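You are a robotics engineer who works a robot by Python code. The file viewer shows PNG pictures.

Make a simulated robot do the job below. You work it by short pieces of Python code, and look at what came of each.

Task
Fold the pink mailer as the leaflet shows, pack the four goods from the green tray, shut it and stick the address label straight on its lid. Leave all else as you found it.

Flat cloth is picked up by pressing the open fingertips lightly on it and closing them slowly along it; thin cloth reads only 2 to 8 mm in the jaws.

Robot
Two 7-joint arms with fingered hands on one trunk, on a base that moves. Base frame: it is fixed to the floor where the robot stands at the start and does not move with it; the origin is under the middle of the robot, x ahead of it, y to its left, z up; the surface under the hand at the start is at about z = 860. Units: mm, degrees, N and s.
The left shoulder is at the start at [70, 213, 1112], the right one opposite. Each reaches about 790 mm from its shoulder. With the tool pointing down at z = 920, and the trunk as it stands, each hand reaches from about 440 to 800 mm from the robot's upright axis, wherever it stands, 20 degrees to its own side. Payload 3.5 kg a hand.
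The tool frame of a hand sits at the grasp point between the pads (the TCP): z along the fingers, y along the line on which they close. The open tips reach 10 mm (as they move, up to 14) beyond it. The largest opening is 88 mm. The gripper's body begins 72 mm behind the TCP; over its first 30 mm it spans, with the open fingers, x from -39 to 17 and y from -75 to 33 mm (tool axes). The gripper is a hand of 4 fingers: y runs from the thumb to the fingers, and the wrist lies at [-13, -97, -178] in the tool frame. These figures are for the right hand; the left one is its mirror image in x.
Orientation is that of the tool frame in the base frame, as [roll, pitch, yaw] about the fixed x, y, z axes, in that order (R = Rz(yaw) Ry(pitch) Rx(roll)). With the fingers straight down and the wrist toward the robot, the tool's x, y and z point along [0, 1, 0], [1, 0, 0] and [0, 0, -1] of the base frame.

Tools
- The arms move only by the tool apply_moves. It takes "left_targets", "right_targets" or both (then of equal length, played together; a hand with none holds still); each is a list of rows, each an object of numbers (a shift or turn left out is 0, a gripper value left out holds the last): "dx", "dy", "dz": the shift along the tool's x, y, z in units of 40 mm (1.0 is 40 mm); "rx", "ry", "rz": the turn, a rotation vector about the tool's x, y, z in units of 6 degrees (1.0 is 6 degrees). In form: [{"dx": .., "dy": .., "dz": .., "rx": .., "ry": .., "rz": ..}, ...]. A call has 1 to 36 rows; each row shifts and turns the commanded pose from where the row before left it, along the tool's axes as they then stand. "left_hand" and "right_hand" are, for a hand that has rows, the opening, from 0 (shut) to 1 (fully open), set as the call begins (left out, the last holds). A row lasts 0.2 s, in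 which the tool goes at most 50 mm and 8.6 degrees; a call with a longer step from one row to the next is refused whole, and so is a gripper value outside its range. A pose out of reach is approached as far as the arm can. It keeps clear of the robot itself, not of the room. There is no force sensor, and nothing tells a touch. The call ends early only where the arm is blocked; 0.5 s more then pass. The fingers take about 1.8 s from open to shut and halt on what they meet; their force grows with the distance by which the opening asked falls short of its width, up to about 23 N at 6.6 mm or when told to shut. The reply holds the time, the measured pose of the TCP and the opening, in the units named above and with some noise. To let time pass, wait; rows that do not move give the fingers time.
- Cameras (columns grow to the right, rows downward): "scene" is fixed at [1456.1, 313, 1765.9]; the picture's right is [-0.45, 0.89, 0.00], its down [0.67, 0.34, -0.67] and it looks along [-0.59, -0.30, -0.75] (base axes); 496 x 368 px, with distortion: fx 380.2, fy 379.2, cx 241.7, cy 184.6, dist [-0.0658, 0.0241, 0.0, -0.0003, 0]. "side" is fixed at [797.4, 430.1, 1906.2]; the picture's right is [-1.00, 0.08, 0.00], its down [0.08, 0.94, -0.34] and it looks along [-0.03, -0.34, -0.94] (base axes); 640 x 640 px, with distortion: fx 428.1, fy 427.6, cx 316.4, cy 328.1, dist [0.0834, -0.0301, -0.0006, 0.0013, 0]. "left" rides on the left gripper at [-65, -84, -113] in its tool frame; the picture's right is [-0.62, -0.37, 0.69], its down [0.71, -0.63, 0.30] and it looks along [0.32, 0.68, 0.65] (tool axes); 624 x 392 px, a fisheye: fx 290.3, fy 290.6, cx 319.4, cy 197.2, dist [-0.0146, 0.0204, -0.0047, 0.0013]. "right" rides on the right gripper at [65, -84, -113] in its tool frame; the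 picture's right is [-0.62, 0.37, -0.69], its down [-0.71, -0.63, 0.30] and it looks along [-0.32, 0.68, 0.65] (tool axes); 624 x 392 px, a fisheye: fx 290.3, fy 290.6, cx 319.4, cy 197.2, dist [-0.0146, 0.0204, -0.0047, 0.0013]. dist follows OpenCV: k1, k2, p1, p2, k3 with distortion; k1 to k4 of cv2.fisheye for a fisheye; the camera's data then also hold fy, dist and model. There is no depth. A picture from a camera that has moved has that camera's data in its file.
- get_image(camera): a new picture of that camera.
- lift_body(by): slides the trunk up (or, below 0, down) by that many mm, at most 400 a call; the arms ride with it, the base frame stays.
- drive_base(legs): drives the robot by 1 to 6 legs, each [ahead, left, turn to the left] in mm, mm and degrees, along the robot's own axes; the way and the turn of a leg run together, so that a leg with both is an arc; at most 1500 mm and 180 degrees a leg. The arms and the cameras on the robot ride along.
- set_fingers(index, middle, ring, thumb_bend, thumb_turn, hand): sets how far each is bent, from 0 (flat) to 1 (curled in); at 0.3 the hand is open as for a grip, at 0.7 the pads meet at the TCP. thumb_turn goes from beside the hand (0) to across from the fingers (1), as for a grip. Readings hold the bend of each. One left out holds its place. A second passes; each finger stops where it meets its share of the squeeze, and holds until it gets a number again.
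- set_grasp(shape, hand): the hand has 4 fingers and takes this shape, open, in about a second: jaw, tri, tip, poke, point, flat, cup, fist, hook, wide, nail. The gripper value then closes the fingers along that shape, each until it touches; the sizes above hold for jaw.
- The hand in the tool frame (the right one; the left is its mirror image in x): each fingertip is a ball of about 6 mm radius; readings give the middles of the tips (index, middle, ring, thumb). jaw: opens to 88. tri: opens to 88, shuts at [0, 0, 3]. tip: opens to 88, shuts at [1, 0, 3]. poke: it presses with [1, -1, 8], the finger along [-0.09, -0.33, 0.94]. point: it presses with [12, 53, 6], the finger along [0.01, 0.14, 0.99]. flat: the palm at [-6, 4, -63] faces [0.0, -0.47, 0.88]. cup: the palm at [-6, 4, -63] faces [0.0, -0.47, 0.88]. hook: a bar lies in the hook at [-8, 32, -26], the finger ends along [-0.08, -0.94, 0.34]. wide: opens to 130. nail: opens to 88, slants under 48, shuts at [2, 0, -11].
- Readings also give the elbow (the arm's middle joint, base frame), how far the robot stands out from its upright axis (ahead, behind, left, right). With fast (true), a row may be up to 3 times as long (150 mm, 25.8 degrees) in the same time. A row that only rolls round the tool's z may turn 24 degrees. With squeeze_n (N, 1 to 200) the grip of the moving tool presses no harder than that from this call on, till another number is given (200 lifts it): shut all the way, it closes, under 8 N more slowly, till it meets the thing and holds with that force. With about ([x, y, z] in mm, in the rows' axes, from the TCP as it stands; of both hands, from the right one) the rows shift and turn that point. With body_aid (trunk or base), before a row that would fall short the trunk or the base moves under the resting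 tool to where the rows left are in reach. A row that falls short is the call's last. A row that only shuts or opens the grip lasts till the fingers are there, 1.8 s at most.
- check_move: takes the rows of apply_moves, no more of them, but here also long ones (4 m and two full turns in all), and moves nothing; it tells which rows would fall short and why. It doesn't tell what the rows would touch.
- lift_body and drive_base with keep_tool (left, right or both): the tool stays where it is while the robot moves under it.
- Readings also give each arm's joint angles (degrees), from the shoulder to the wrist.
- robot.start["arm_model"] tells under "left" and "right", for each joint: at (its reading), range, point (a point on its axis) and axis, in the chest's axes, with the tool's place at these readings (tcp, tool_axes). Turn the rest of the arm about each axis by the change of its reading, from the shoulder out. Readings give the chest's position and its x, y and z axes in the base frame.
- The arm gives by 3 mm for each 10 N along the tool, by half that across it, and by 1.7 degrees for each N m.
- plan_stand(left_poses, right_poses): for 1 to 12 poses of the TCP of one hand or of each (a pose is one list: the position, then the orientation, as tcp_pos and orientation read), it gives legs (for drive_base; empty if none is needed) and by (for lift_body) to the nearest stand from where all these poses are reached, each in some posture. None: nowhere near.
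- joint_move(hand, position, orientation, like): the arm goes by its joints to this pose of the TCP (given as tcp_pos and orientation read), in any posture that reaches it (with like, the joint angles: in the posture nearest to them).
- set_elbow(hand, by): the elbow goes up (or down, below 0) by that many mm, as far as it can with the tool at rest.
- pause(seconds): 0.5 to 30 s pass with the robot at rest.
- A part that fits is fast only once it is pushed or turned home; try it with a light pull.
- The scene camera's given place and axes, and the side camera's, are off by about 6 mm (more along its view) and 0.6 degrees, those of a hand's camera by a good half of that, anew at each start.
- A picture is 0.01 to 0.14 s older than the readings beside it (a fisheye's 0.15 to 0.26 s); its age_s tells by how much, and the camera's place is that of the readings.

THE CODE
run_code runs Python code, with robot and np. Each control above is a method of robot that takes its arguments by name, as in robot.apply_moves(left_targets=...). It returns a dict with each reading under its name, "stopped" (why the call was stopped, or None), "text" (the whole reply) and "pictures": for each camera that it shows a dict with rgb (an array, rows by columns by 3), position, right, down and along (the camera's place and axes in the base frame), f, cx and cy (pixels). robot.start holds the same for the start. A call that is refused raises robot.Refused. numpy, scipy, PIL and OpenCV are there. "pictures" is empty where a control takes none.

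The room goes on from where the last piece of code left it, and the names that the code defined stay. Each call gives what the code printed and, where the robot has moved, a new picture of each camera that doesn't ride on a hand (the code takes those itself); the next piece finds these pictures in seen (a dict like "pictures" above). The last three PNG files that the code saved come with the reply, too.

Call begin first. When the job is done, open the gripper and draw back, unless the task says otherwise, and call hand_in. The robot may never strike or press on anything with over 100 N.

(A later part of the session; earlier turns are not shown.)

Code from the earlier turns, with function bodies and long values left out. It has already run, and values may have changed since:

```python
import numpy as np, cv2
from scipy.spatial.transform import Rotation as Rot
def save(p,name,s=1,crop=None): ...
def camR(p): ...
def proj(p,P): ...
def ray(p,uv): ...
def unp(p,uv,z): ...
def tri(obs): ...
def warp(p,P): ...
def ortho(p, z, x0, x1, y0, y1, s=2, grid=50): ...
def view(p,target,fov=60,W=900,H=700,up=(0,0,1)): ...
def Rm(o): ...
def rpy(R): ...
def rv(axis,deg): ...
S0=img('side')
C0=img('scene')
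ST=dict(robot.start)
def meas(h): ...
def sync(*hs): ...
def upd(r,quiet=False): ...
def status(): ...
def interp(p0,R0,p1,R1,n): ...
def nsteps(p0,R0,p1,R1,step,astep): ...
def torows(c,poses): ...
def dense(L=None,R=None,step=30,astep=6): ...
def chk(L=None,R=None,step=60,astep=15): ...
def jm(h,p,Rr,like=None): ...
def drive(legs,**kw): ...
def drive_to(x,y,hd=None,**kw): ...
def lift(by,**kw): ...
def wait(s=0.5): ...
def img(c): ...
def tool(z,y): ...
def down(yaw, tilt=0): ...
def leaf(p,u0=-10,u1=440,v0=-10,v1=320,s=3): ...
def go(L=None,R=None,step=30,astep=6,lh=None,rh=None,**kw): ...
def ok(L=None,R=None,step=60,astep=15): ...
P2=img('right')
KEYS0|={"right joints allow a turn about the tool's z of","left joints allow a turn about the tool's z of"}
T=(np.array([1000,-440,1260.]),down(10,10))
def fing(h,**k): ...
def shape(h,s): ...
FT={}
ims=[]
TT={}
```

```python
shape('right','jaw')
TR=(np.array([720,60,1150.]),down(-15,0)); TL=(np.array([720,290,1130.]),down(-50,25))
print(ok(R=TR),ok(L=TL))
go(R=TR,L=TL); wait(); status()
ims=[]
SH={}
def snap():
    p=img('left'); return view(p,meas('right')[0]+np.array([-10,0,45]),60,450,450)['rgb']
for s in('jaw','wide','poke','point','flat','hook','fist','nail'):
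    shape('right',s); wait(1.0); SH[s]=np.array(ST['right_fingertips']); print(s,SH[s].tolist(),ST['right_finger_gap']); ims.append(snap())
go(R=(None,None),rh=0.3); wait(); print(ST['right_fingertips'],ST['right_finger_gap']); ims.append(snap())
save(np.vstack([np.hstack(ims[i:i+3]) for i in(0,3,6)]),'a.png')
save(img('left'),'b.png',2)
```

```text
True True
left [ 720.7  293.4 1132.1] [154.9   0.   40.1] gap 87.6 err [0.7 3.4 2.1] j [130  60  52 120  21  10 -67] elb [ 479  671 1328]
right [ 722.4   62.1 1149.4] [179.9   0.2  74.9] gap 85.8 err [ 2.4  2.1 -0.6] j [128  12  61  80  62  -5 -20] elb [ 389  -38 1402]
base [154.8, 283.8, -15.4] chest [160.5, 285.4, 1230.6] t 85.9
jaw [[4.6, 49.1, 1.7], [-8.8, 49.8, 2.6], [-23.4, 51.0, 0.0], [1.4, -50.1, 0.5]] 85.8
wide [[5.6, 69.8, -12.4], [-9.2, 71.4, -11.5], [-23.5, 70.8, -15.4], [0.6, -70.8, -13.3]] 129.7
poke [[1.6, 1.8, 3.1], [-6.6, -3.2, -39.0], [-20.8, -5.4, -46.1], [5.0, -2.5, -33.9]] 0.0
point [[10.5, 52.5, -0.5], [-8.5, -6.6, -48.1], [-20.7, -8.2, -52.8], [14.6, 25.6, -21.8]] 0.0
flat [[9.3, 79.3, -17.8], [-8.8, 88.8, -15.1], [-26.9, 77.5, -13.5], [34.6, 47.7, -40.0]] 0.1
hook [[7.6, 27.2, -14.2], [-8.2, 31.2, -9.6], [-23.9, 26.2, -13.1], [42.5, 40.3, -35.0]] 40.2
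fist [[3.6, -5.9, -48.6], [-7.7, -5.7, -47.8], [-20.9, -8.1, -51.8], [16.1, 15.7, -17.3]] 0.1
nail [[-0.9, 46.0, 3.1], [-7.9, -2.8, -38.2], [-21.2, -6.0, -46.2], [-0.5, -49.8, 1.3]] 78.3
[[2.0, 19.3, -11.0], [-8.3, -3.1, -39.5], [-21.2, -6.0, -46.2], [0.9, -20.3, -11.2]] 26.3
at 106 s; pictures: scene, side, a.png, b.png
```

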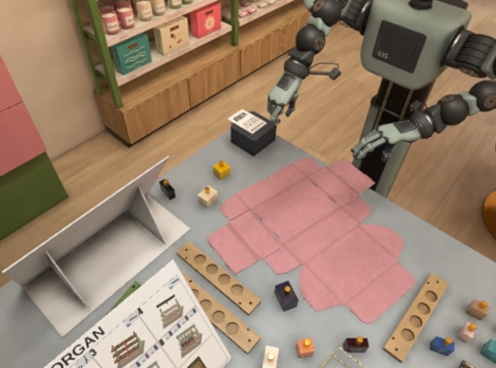

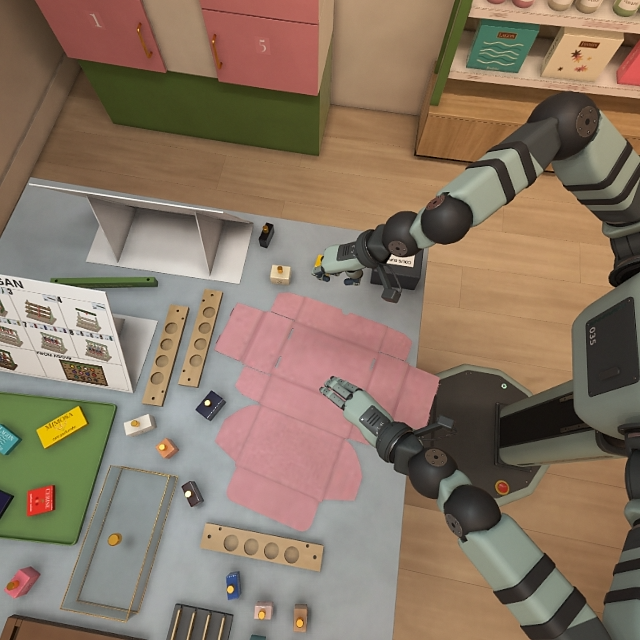

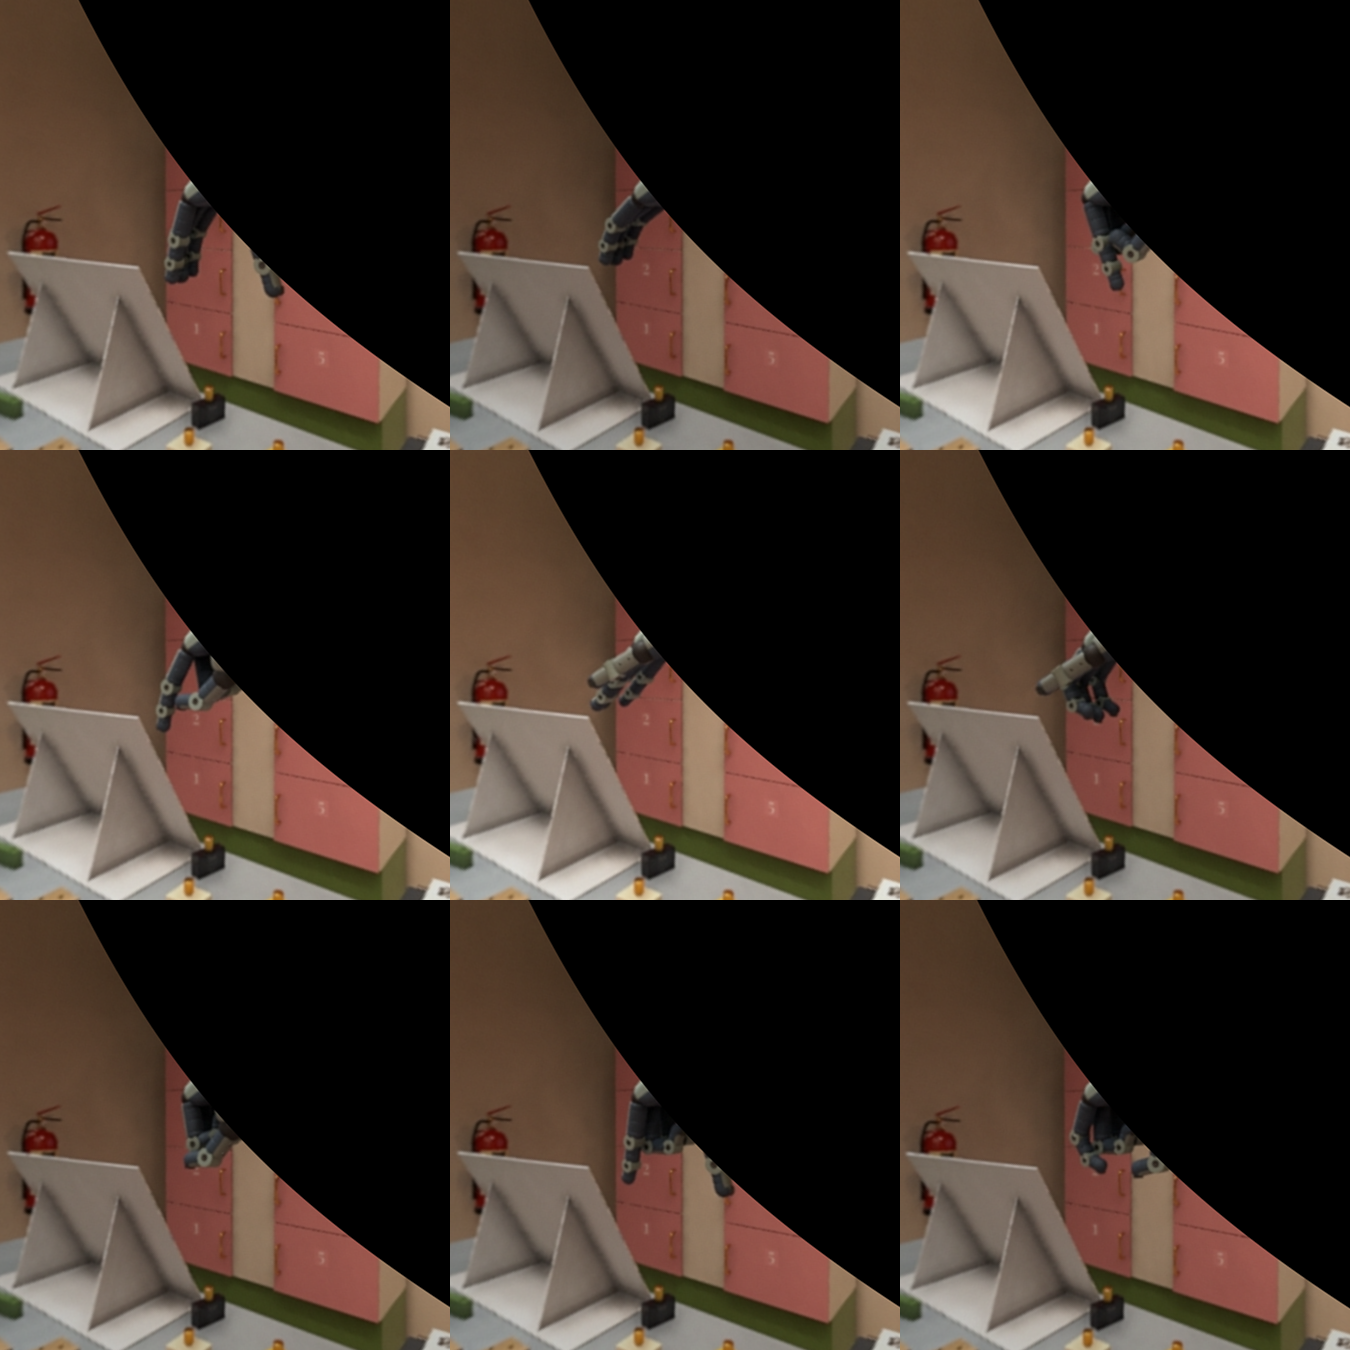

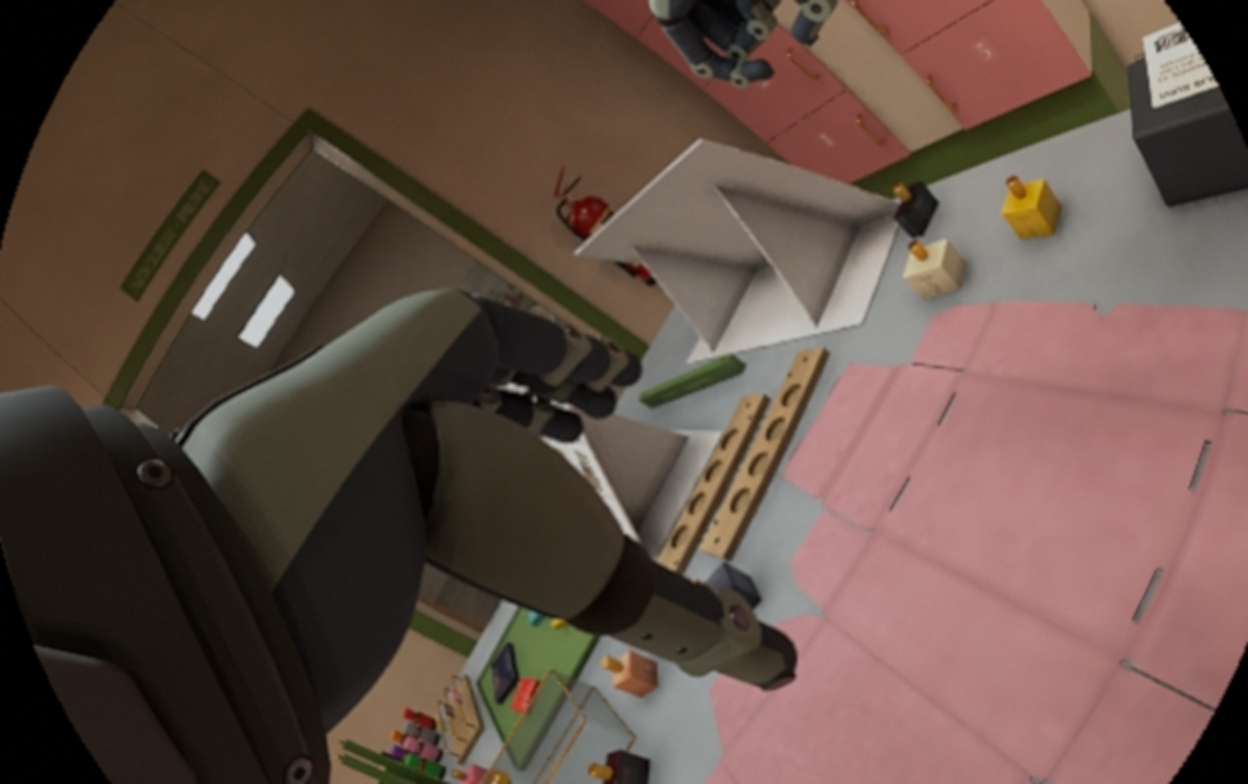

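```python
lib4=r'''
BOX=dict(o=np.array([749.,147.,860.]),yaw=-27.)
def BR(): return rv([0,0,1],BOX['yaw'])
def W(*p):
    p=np.array(p[0] if len(p)==1 else p,float); return BOX['o']+p@BR().T
def Bx(p): return (np.array(p,float)-BOX['o'])@BR()
def bortho(p,z=2,a0=-300,a1=300,b0=-180,b1=400,s=2,grid=20):
    # up = +a, left = +b
    xs=a1-np.arange(int((a1-a0)*s))/s; ys=b1-np.arange(int((b1-b0)*s))/s
    X,Y=np.meshgrid(xs,ys,indexing='ij')
    a=warp(p,W(np.stack([X,Y,np.full_like(X,z)],-1))).copy()
    if grid:
        for x in np.arange(np.ceil(a0/grid)*grid,a1,grid):
            r=int(round((a1-x)*s)); cv2.putText(a,str(int(x)),(2,r+4),0,0.4,(0,0,255),1)
            for y in np.arange(np.ceil(b0/grid)*grid,b1,grid):
                c=int(round((b1-y)*s)); cv2.drawMarker(a,(c,r),(0,0,255),cv2.MARKER_CROSS,3,1)
        for y in np.arange(np.ceil(b0/grid)*grid,b1,grid):
            c=int(round((b1-y)*s)); cv2.putText(a,str(int(y)),(c-10,12),0,0.4,(0,0,255),1)
    return a
def enh(a,c=2.0):
    l=cv2.cvtColor(a,cv2.COLOR_RGB2LAB); l[...,0]=cv2.createCLAHE(c,(4,4)).apply(l[...,0]); return cv2.cvtColor(l,cv2.COLOR_LAB2RGB)
def avg(c,n=4):
    ps=[img(c) for i in range(n)]; p=dict(ps[0]); p['rgb']=np.mean([q['rgb'] for q in ps],0).astype(np.uint8)
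    for k in('position','right','down','along'): p[k]=np.mean([q[k] for q in ps],0)
    return p
'''
open('lib4.py','w').write(lib4); exec(lib4)
La=avg('left'); Ra=avg('right')
save(enh(bortho(La)),'a.png'); save(enh(bortho(Ra)),'b.png'); save(enh(bortho(S0)),'c.png')
```

```text
at 106 s; pictures: a.png, b.png, c.png
```

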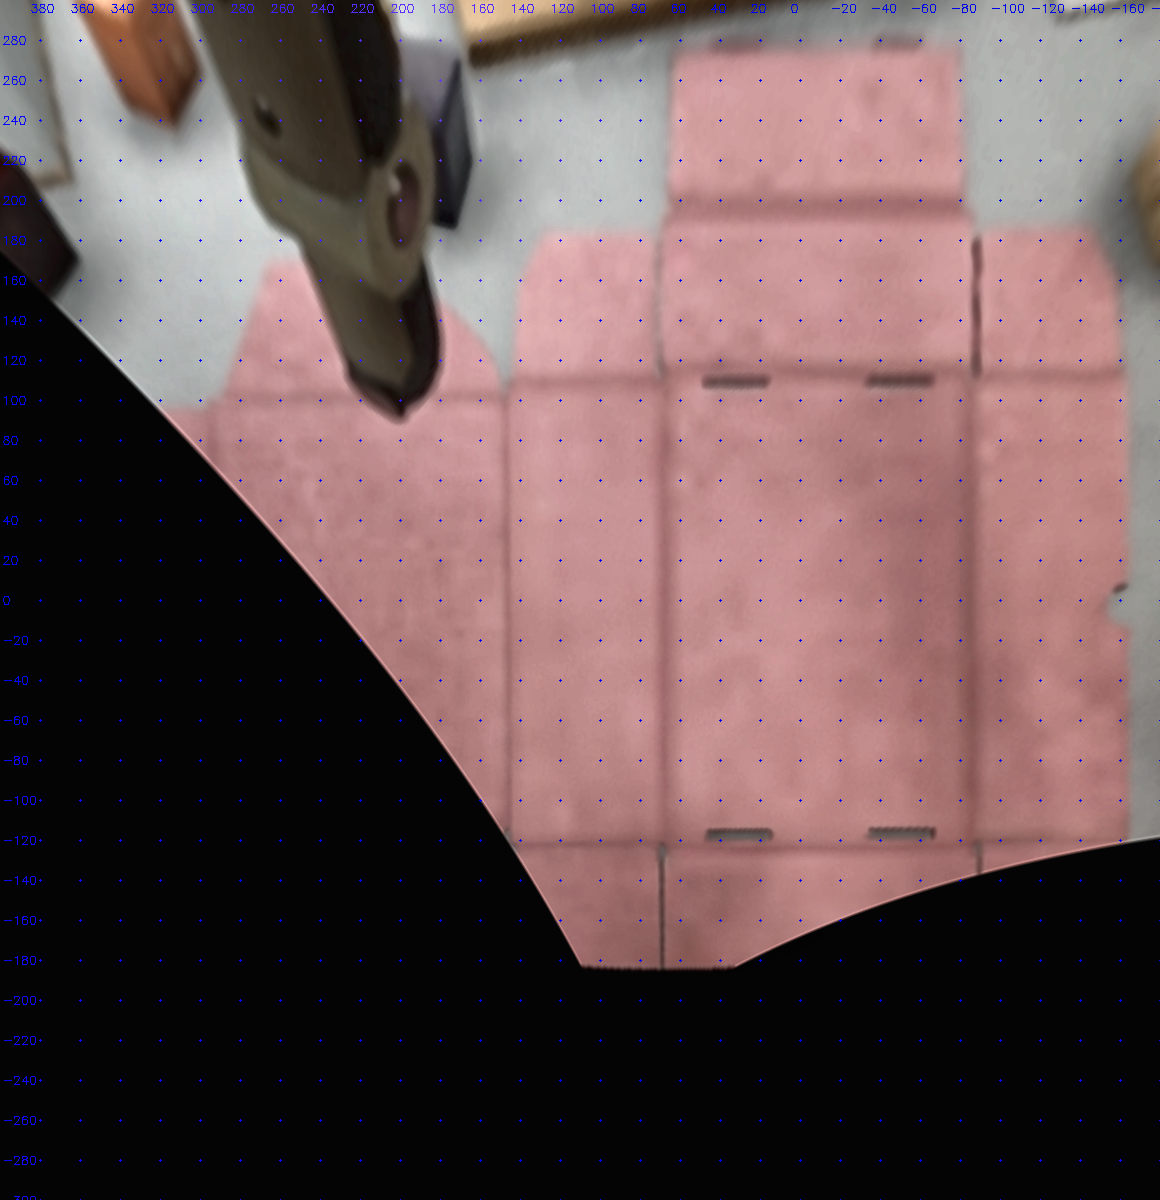

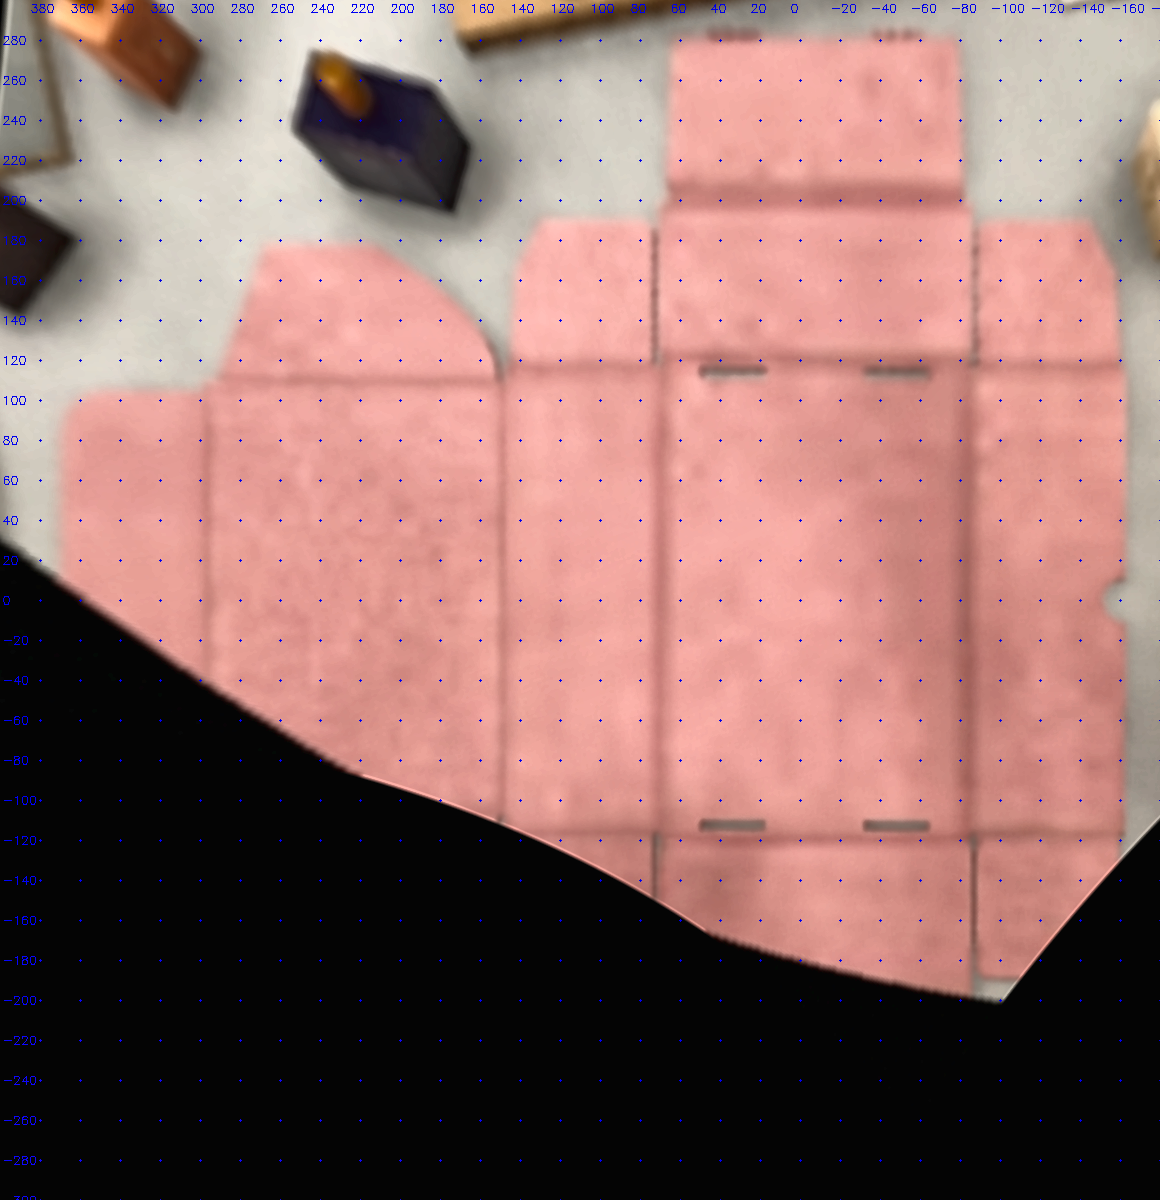

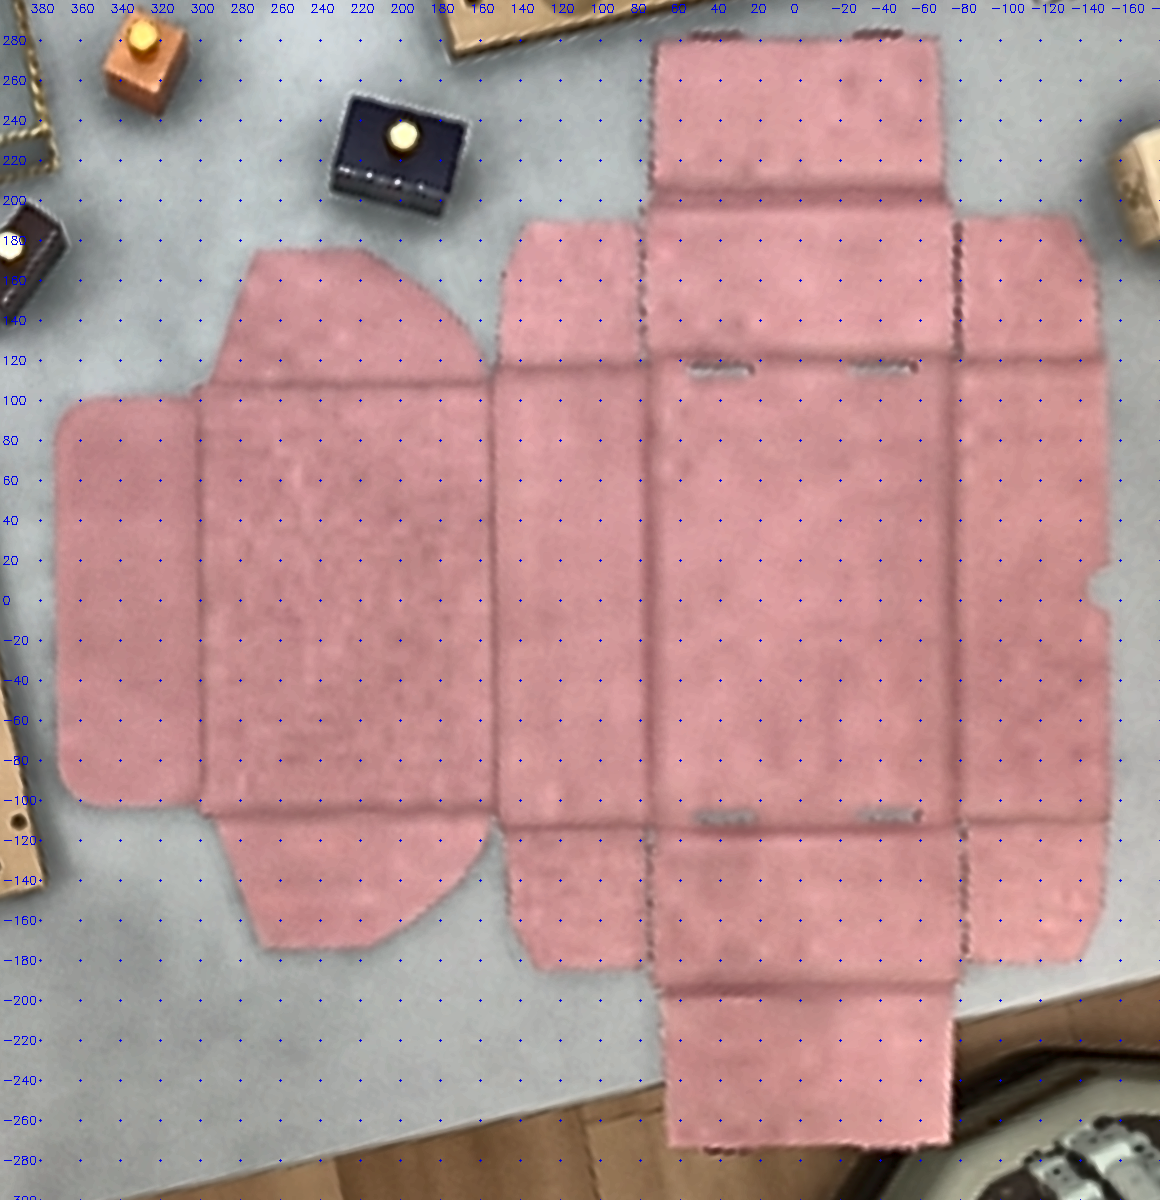

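```python
lib5=r'''
AM={h:{k:np.array(v,float) for k,v in robot.start['arm_model'][h].items()} for h in('left','right')}
def fk(h,q):
    m=AM[h]; R=np.eye(3); t=np.zeros(3); P=[];A=[]
    for i in range(7):
        p=R@m['point'][i]+t; a=R@m['axis'][i]; a=a/np.linalg.norm(a); P.append(p);A.append(a)
        th=np.radians(q[i]-m['at'][i]); K=np.array([[0,-a[2],a[1]],[a[2],0,-a[0]],[-a[1],a[0],0]])
        Q=np.eye(3)+np.sin(th)*K+(1-np.cos(th))*K@K
        R=Q@R; t=Q@(t-p)+p
    return R@m['tcp']+t, R@m['tool_axes'].T, np.array(P), np.array(A)
def chest(stand=None):
    if stand is None: return np.array(ST['chest position']),np.array(ST['chest axes']).T
    x,y,hd,z=stand; Rz=rv([0,0,1],hd); return np.array([x,y,z])+Rz@[4,0,0],Rz
def ik(h,p,Rr,q0=None,stand=None,it=60,mid=0.02):
    c,C=chest(stand); p=C.T@(np.array(p,float)-c); Rr=C.T@Rr
    q=np.array(ST[h+'_joint angles'] if q0 is None else q0,float); lo,hi=AM[h]['range'].T; lo=lo+2; hi=hi-2
    for k in range(it):
        t,T,P,A=fk(h,q); e=np.r_[(p-t)/200,Rot.from_matrix(Rr@T.T).as_rotvec()]
        if np.linalg.norm(e)<2e-3 and k>8: break
        J=np.vstack([np.cross(A,t-P).T/200,A.T])
        if np.linalg.norm(e)>0.5: e*=0.5/np.linalg.norm(e)
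        w=np.ones(7)
        for rep in range(2):
            Jw=J*w; Ji=Jw.T@np.linalg.inv(Jw@Jw.T+1e-3*np.eye(6)); u=(q-(lo+hi)/2)/((hi-lo)/2)
            dq=w*(Ji@e+(np.eye(7)-Ji@Jw)@(-mid*5*u**3 if k<it-10 else 0*u))
            w=np.where(((q<=lo)&(dq<0))|((q>=hi)&(dq>0)),0,w)
        q=np.clip(q+np.degrees(dq),lo,hi)
    t,T,P,A=fk(h,q)
    return q,np.linalg.norm(p-t),np.degrees(np.linalg.norm(Rot.from_matrix(Rr@T.T).as_rotvec())),P@C.T+c
def margin(h,q):
    lo,hi=AM[h]['range'].T; return float(np.min(np.minimum(q-lo,hi-q)))
def reach(h,p,Rr,stand=None,q0=None):
    q,e,a,P=ik(h,p,Rr,q0 if q0 is not None else [120,25,55,80,40,0,-25],stand)
    return (margin(h,q) if e<2 and a<1 else -max(e,a)),q
'''
open('lib5.py','w').write(lib5); exec(lib5)
for h in('left','right'):
    t,T,P,A_=fk(h,ST[h+'_joint angles']); c,C=chest(); print(C@t+c,meas(h)[0],rpy(C@T))
# orientation map for the right hand above the box
for tilt in(-20,0,20,40,60):
    print(tilt,[(yw,int(reach('right',W(0,-100,10),down(-27+yw,tilt),(170,420,-27,1230))[0])) for yw in(-120,-90,-60,-30,0,30,60,90,120,150)])
shape('right','jaw'); go(R=(None,None),rh=1)
VW={'left':[La],'right':[Ra]}
go(L=((700,400,1180),down(-20,10)))
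for p,yw,tl in(((700,60,1060),-15,0),((720,100,1050),30,-10),((760,20,1100),10,5),((640,120,1030),-30,-10),((790,130,1080),50,-10),((700,-20,1080),20,10)):
    T=(np.array(p,float),down(yw,tl))
    if ok(R=T): go(R=T,step=45,astep=8); wait(); VW['right'].append(avg('right',3))
go(R=((700,-120,1180),down(-15,10)),step=45,astep=8)
status()
```

```text
[ 718.8  293.9 1132.7] [ 720.6  293.3 1132. ] [154.8  -0.1  40.3]
[ 717.9   60.6 1150. ] [ 720.8   59.7 1149.5] [179.8   0.3  74.7]
-20 [(-120, -62), (-90, -29), (-60, 3), (-30, 7), (0, 12), (30, 14), (60, -3), (90, -89), (120, -159), (150, -232)]
0 [(-120, -123), (-90, -208), (-60, -109), (-30, 14), (0, 29), (30, 35), (60, 33), (90, -23), (120, -402), (150, -398)]
20 [(-120, -339), (-90, -61), (-60, 4), (-30, 13), (0, 33), (30, 44), (60, 43), (90, -58), (120, -210), (150, -557)]
40 [(-120, -106), (-90, -350), (-60, -25), (-30, 11), (0, 30), (30, 41), (60, 31), (90, -166), (120, -413), (150, -419)]
60 [(-120, -125), (-90, -178), (-60, -68), (-30, 6), (0, 19), (30, 15), (60, -7), (90, -295), (120, -536), (150, -819)]
left [ 698.6  401.4 1182.5] [170.   0.  70.] gap 87.6 err [-1.4  1.4  2.5] j [151  58  53 123  62   5 -32] elb [ 440  675 1376]
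right [ 699.7 -118.9 1179.2] [169.9   0.1  74.9] gap 81.7 err [-0.3  1.1 -0.8] j [137  37  48  89  48   0 -38] elb [ 302 -140 1401]
base [154.8, 283.8, -15.4] chest [159.1, 284.5, 1231.2] t 127.3
at 127 s; pictures: scene, side
```

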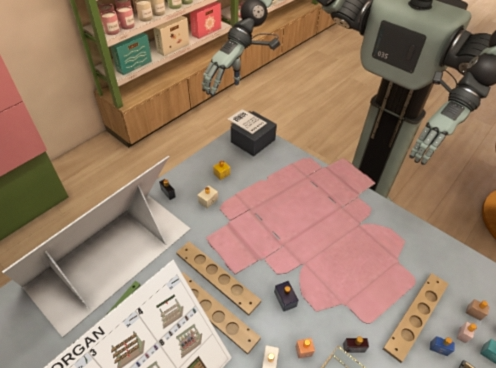

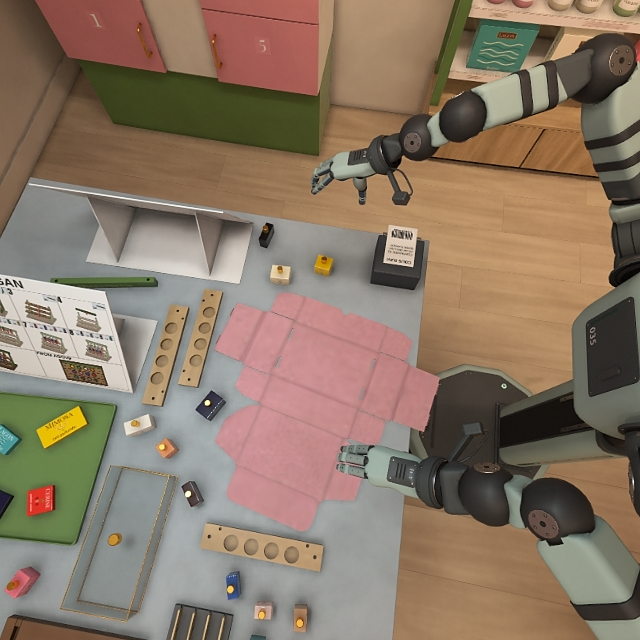

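```python
for p,yw,tl in(((760,280,1060),-35,0),((760,220,1050),-80,-10),((820,250,1100),-55,5),((680,230,1030),-20,-10),((790,140,1080),-90,-10),((740,330,1080),-60,10)):
    T=(np.array(p,float),down(yw,tl))
    if ok(L=T): go(L=T,step=45,astep=8); wait(); VW['left'].append(avg('left',3))
go(L=((700,400,1180),down(-20,10)),step=45,astep=8)
status()
BOX['o']=W(-2,-8,0)
rows=[]
for h in('left','right'):
    ims=[bortho(p,2,-140,140,-90,90,1,0) for p in VW[h]]; ims+=[ims[0]*0]*(7-len(ims)); rows.append(np.hstack(ims))
save(np.vstack(rows),'a.png')
```

```text
left [ 700.5  400.9 1181. ] [169.9   0.3  70.3] gap 87.6 err [0.5 0.9 1. ] j [138  62  71 122  72   7 -34] elb [ 458  679 1345]
right [ 700.7 -120.2 1180.5] [169.8   0.1  75. ] gap 81.7 err [ 0.7 -0.2  0.5] j [137  37  48  89  48   0 -38] elb [ 300 -141 1399]
base [154.8, 283.8, -15.4] chest [159.8, 282.9, 1229.9] t 148.9
at 149 s; pictures: scene, side, a.png
```

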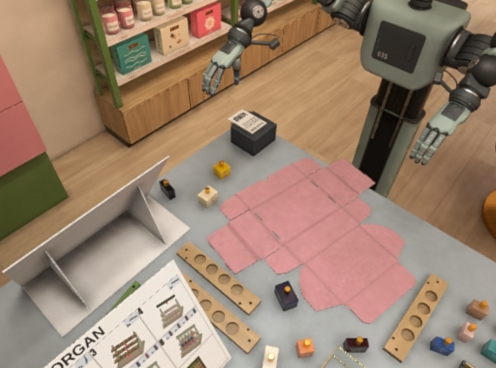

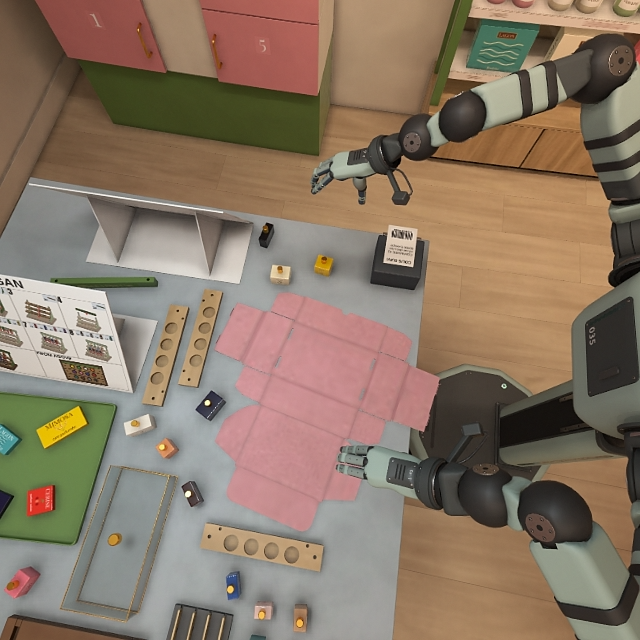

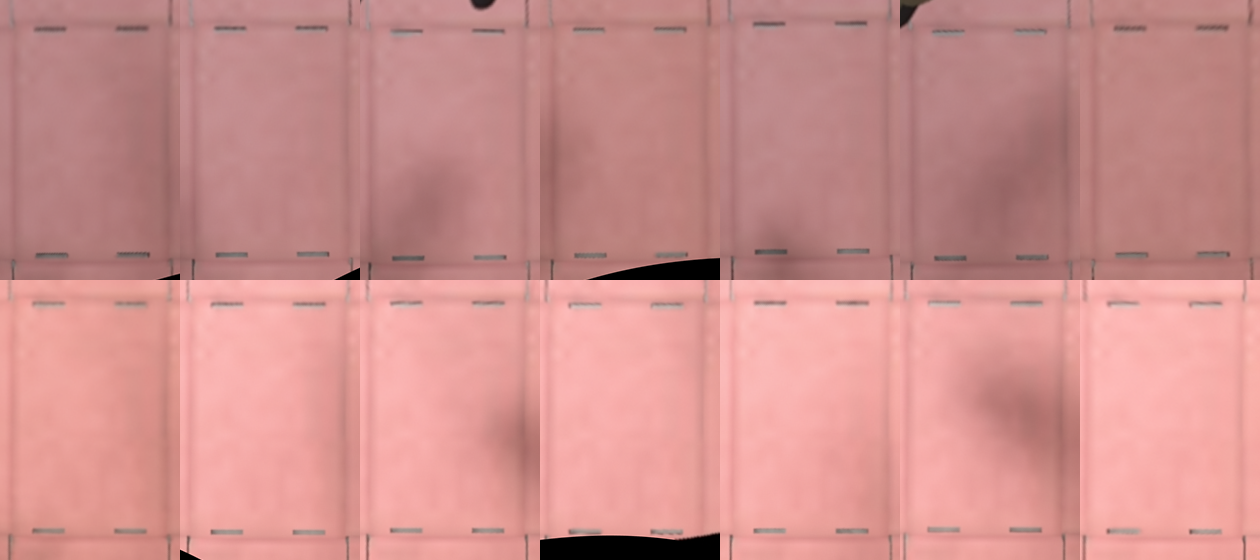

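```python
from scipy.optimize import least_squares
def slotc(p,a,b):
    s=3; im=bortho(p,1.5,a-14,a+14,b-27,b+27,s,0).astype(float)
    d=im[...,0]-im[...,1]; bg=np.median(d); w=np.clip(bg-d-0.3*(bg-d.min()),0,None)
    yy,xx=np.mgrid[:w.shape[0],:w.shape[1]]
    c=np.array([a+14-(w*yy).sum()/w.sum()/s, b+27-(w*xx).sum()/w.sum()/s,1.5])
    return proj(p,W(c))
def corr(p,x):
    q=dict(p); R=camR(p); q['position']=np.array(p['position'])+R.T@x[:3]
    R2=Rot.from_rotvec(np.radians(x[3:6])).as_matrix()@R
    q['right'],q['down'],q['along']=R2; return q
SL=[(113,41),(113,-41),(-113,41),(-113,-41)]
OB=[(h,p,[slotc(p,*s) for s in SL]) for h in VW for p in VW[h]]
def res(x):
    o=np.array([x[12],x[13],x[14]]); Rz=rv([0,0,1],x[15]); X=np.array([[np.sign(a)*x[16],np.sign(b)*x[17],0] for a,b in SL])@Rz.T+o
    r=[]
    for h,p,uv in OB:
        q=corr(p,x[:6] if h=='left' else x[6:12]); r+=list((proj(q,X)-np.array(uv)).ravel()/0.5)
    r+=list(x[:3]/3)+list(x[3:6]/0.35)+list(x[6:9]/3)+list(x[9:12]/0.35)
    return np.array(r)
s=least_squares(res,np.r_[np.zeros(12),BOX['o'],-27,113,41]); print(np.round(s.x,2).tolist())
print(np.round(s.fun[:-12].reshape(-1,8)*0.5,1))
```

```text
[-0.93, 1.83, 4.79, 0.11, -0.06, -0.37, -9.06, -0.63, 2.84, -0.12, -0.42, 0.27, 744.37, 144.58, 861.44, -26.6, 111.6, 40.3]
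[[ 0.6  0.2  0.5 -0.   0.6  0.5  0.5  0.3]
 [-0.1 -0.8 -0.5 -0.7  0.1 -0.3 -0.  -0.6]
 [-0.9 -2.5 -0.9  0.3 -1.1 -1.5 -1.3 -1.5]
 [ 0.7 -0.6  0.4 -0.8  1.4 -0.9 -5.1  1.5]
 [ 1.1  0.  -0.4  1.3  0.2  1.4  0.2  1.2]
 [ 0.3  0.8  0.2  1.1  0.7  1.2  0.8  1. ]
 [ 0.8 -0.7  0.2  0.2  0.7  0.2  0.5 -0.2]
 [-1.6 -0.1 -1.5 -0.2 -2.6  0.7 -1.9  1. ]
 [ 0.4  0.3  0.6  0.4 -0.9  1.3  0.3  1.6]
 [ 1.  -0.4  1.2 -0.7  0.4 -1.2  0.5 -0.1]
 [-0.2  0.6  0.3  0.7  5.8 -3.5  6.7 -1.7]
 [-0.1 -0.8 -0.1 -0.5 -0.9  0.1 -0.1  0.3]
 [-0.3 -0.2 -0.   0.3 -2.2 -0.3 -2.2  0.5]
 [-0.2  0.6  0.2  0.4 -1.3 -0.3 -1.   0.8]]
at 149 s; pictures: none, as the robot has not moved
```

```python
def slotc(p,a,b):
    s=3; im=bortho(p,1.5,a-13,a+13,b-26,b+26,s,0).astype(float)
    if im.sum(-1).min()<60: return None
    d=(im[...,0]-im[...,1])/im.sum(-1); bg=np.median(d); w=np.clip(bg-d-0.35*(bg-d.min()),0,None)
    yy,xx=np.mgrid[:w.shape[0],:w.shape[1]]
    c=np.array([a+13-(w*yy).sum()/w.sum()/s, b+26-(w*xx).sum()/w.sum()/s,1.5])
    return proj(p,W(c))
OB=[(h,p,[slotc(p,*s) for s in SL]) for h in VW for p in VW[h]]
def res(x):
    o=np.array([x[12],x[13],x[14]]); Rz=rv([0,0,1],x[15]); X=np.array([[np.sign(a)*x[16],np.sign(b)*x[17],0] for a,b in SL])@Rz.T+o
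    r=[]
    for h,p,uv in OB:
        q=corr(p,x[:6] if h=='left' else x[6:12]); u=proj(q,X)
        for i in range(4): r+=[0,0] if uv[i] is None else list((u[i]-uv[i])/0.8)
    r+=list(x[:3]/3)+list(x[3:6]/0.35)+list(x[6:9]/3)+list(x[9:12]/0.35)
    return np.array(r)
s=least_squares(res,np.r_[np.zeros(12),BOX['o'],-27,113,41],loss='soft_l1'); print(np.round(s.x,2).tolist())
print(np.round(s.fun[:-12].reshape(-1,8)*0.8,1))
```

```text
[-1.55, 3.27, 2.36, 0.01, -0.01, -0.06, -4.01, -0.17, 1.24, -0.26, 0.21, 0.35, 744.1, 144.71, 861.16, -26.34, 111.74, 40.55]
[[-0.3  0.1 -0.2 -0.3 -0.3  0.6 -0.2 -0.2]
 [-0.  -0.4 -0.6 -0.1 -0.7  0.1 -0.7 -0.6]
 [-0.5 -3.2 -0.5  0.3 -1.2 -1.7 -1.6 -1.7]
 [ 0.4 -0.1  0.2 -0.5  0.7 -0.6  0.   0. ]
 [ 1.8 -0.   0.3  1.4  0.4  0.9  0.2  0.7]
 [ 0.4  0.7  0.3  0.7  0.2  0.8  0.3  1.3]
 [ 0.5 -1.   0.  -0.2  0.5  0.2  0.2  0.1]
 [-0.9 -0.3 -0.7 -0.3 -1.3 -0.5 -0.9 -0.3]
 [ 0.4  0.4  0.8  0.6  0.4  0.4  0.9  0.2]
 [ 0.6 -0.5  0.7 -0.6  0.4 -0.9  0.6 -0.2]
 [ 0.2  0.2  0.5  0.2  0.   0.   0.   0. ]
 [-0.5 -0.1  0.   0.1 -1.1  0.2 -0.7 -0.1]
 [-0.7 -0.9 -0.5 -0.6 -1.6 -0.1 -1.4  0.3]
 [ 0.4  0.7  0.7  0.6  0.3  0.3  0.7  0.9]]
at 149 s; pictures: none, as the robot has not moved
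```

```python
CAL={'left':s.x[:6].copy(),'right':s.x[6:12].copy(),'side':np.zeros(6),'scene':np.zeros(6)}
BOX['o']=np.array([744.1,144.7,860]); BOX['yaw']=-26.4
lib6=r'''
def img(c): return corr(robot.get_image(camera=c)['pictures'][c],CAL[c])
D=dict(A=117.5,B=76,H=76.5,Hb=77.5,ea=115,el=72,ld=146,la=107,tk=73,so=77,st=7,si=74)
ANG=dict(F=0,K=0,eFn=0,eFf=0,eKn=0,eKf=0,Sn=0,Sf=0,Tn=0,Tf=0,In=0,If=0,L=0,U=0,Wn=0,Wf=0)
def hinge(T,p,ax,deg):
    M=np.eye(4); M[:3,:3]=rv(ax,deg); M[:3,3]=np.array(p)-M[:3,:3]@np.array(p,float); return T@M
def frames(g):
    d=D; I=np.eye(4); F={'base':I}; z=1
    F['F']=hinge(I,[0,-d['B'],z],[-1,0,0],g['F']); F['K']=hinge(I,[0,d['B'],z],[1,0,0],g['K'])
    F['L']=hinge(F['K'],[0,d['B']+d['Hb'],z],[1,0,0],g['L']); F['U']=hinge(F['L'],[0,d['B']+d['Hb']+d['ld'],z],[1,0,0],g['U'])
    for n,s in(('n',-1),('f',1)):
        ax=[0,-s,0]
        F['eF'+n]=hinge(F['F'],[s*d['ea'],0,z],ax,g['eF'+n]); F['eK'+n]=hinge(F['K'],[s*d['ea'],0,z],ax,g['eK'+n])
        F['W'+n]=hinge(F['L'],[s*d['la'],0,z],ax,g['W'+n])
        F['S'+n]=hinge(I,[s*d['A'],0,z],ax,g['S'+n]); F['T'+n]=hinge(F['S'+n],[s*(d['A']+d['so']),0,z],ax,g['T'+n])
        F['I'+n]=hinge(F['T'+n],[s*(d['A']+d['so']+d['st']),0,z],ax,g['I'+n])
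    return F
def polys():
    d=D;A,B=d['A'],d['B'];ea=d['ea'];b1=B+d['Hb'];b2=b1+d['ld'];la=d['la'];b3=b2+d['tk'];f=-B-d['H'];e=ea+d['el']
    P={'base':[(-A,-B),(A,-B),(A,B),(-A,B)],'F':[(-ea,-B),(ea,-B),(ea,f),(11,f),(7,f+8),(0,f+11),(-7,f+8),(-11,f),(-ea,f)],'K':[(-ea,B),(ea,B),(ea,b1),(-ea,b1)],
       'L':[(-la,b1),(la,b1),(la,b2),(-la,b2)],'U':[(-102,b2),(102,b2),(102,b3-18),(97,b3-5),(84,b3),(-84,b3),(-97,b3-5),(-102,b3-18)]}
    for n,s in(('n',-1),('f',1)):
        q=lambda L:[(s*a,b) for a,b in L]
        P['eF'+n]=q([(ea,-B-3),(e,-B-3),(e,f+19),(e-24,f+6),(ea,f+3)]); P['eK'+n]=q([(ea,B+3),(e,B+3),(e,b1-20),(e-24,b1-7),(ea,b1-4)])
        P['W'+n]=q([(la,b1+2),(la+17,b1+7),(la+38,b1+23),(la+55,b1+44),(la+67,b1+67),(la+67,b1+120),(la,b2-6)])
        a1=A+d['so'];a2=a1+d['st'];a3=a2+d['si']
        P['S'+n]=q([(A,-B),(a1,-B),(a1,B),(A,B)]);P['T'+n]=q([(a1,-72),(a2,-72),(a2,72),(a1,72)])
        P['I'+n]=q([(a2,-72),(a3,-72),(a3,-54),(a3+3,-52),(a3+3,-29),(a3,-27),(a3,27),(a3+3,29),(a3+3,52),(a3,54),(a3,72),(a2,72)])
    return P
def pp(name,pt,g=None):
    T=frames(g or ANG)[name]; pt=np.array(pt,float)
    if pt.shape[-1]==2: pt=np.concatenate([pt,np.ones(pt.shape[:-1]+(1,))],-1)
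    return pt@T[:3,:3].T+T[:3,3]
def over(p,s=2,g=None,names=None,col=(0,255,0),pts=None):
    a=cv2.resize(p['rgb'],None,fx=s,fy=s,interpolation=cv2.INTER_CUBIC) if s!=1 else p['rgb'].copy()
    for n,L in polys().items():
        if names is not None and n not in names: continue
        X=pp(n,L,g); X=np.vstack([np.linspace(X[i],X[(i+1)%len(X)],8) for i in range(len(X))])
        u=(proj(p,W(X))+0.5)*s-0.5
        for i in range(len(u)-1):
            if min(u[i].min(),u[i+1].min())>-3000: cv2.line(a,tuple((u[i]*16).astype(int)),tuple((u[i+1]*16).astype(int)),col,1,cv2.LINE_AA,4)
    for q in (pts if pts is not None else []):
        u=(proj(p,q)+0.5)*s-0.5; cv2.drawMarker(a,tuple(u.astype(int)),(0,0,255),cv2.MARKER_CROSS,10,1)
    return a
'''
open('lib6.py','w').write(lib6); exec(lib6)
# fit fixed cameras to the outline
def outline():
    P=polys(); pts=[]
    for n,idx in(('U',[1,3,4,5,7]),('F',[2,7]),('In',[0,1,5,9,10]),('If',[0,1,5,9,10]),('Wn',[1,2,3,4,5]),('Wf',[1,2,3,4,5]),('eFn',[1,2,3]),('eFf',[1,2,3]),('eKn',[1,2]),('eKf',[1,2])):
        L=np.array(P[n],float); c=L.mean(0)
        for i in idx:
            a,b=L[i],L[(i+1)%len(L)]; l=np.linalg.norm(b-a); nn=np.array([b[1]-a[1],a[0]-b[0]])/l
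            if nn@((a+b)/2-c)<0: nn=-nn
            for t in np.arange(6,l-5,8): pts.append((a+(b-a)*t/l,nn))
    return pts
def edgeobs(p):
    ob=[]
    for q,nn in outline():
        t=np.arange(-14,14.1,0.5); X=W(np.c_[q+t[:,None]*nn,np.ones(len(t))]); v=warp(p,X[None])[0].astype(float)
        if v.sum(1).min()<60: continue
        d=(v[:,0]-v[:,1])/v.sum(1); a,b=d[:4].mean(),d[-4:].mean()
        if a<0.07 or b>0.03: continue
        k=((d-b)/(a-b)).clip(0,1).sum()*0.5-14.25
        ob.append((q,nn,proj(p,W(*(q+k*nn),1)),k))
    return ob
for c,p0 in(('side',S0),('scene',C0)):
    x=np.zeros(6)
    for it in range(2):
        ob=edgeobs(corr(p0,x))
        def rs(x):
            p=corr(p0,x); return np.r_[[ (Bx(unp(p,uv,861))[:2]-q)@nn for q,nn,uv,k in ob],x[:3]/6,x[3:]/0.6]
        so=least_squares(rs,x,loss='soft_l1'); x=so.x
    CAL[c]=x; print(c,len(ob),np.round(x,2).tolist(),np.abs(so.fun[:-6]).mean())
save(over(corr(VW['right'][0],CAL['right'])),'a.png'); save(over(corr(VW['left'][5],CAL['left'])),'b.png'); save(over(corr(S0,CAL['side']),4)[1100:2200,800:1850],'c.png')
```

```text
side 177 [3.04, -2.28, 4.46, 0.16, -0.25, -0.03] 0.5081068018537012
scene 181 [5.61, 2.21, 14.05, 0.02, -0.33, 0.61] 0.5682936195974542
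at 149 s; pictures: a.png, b.png, c.png
```

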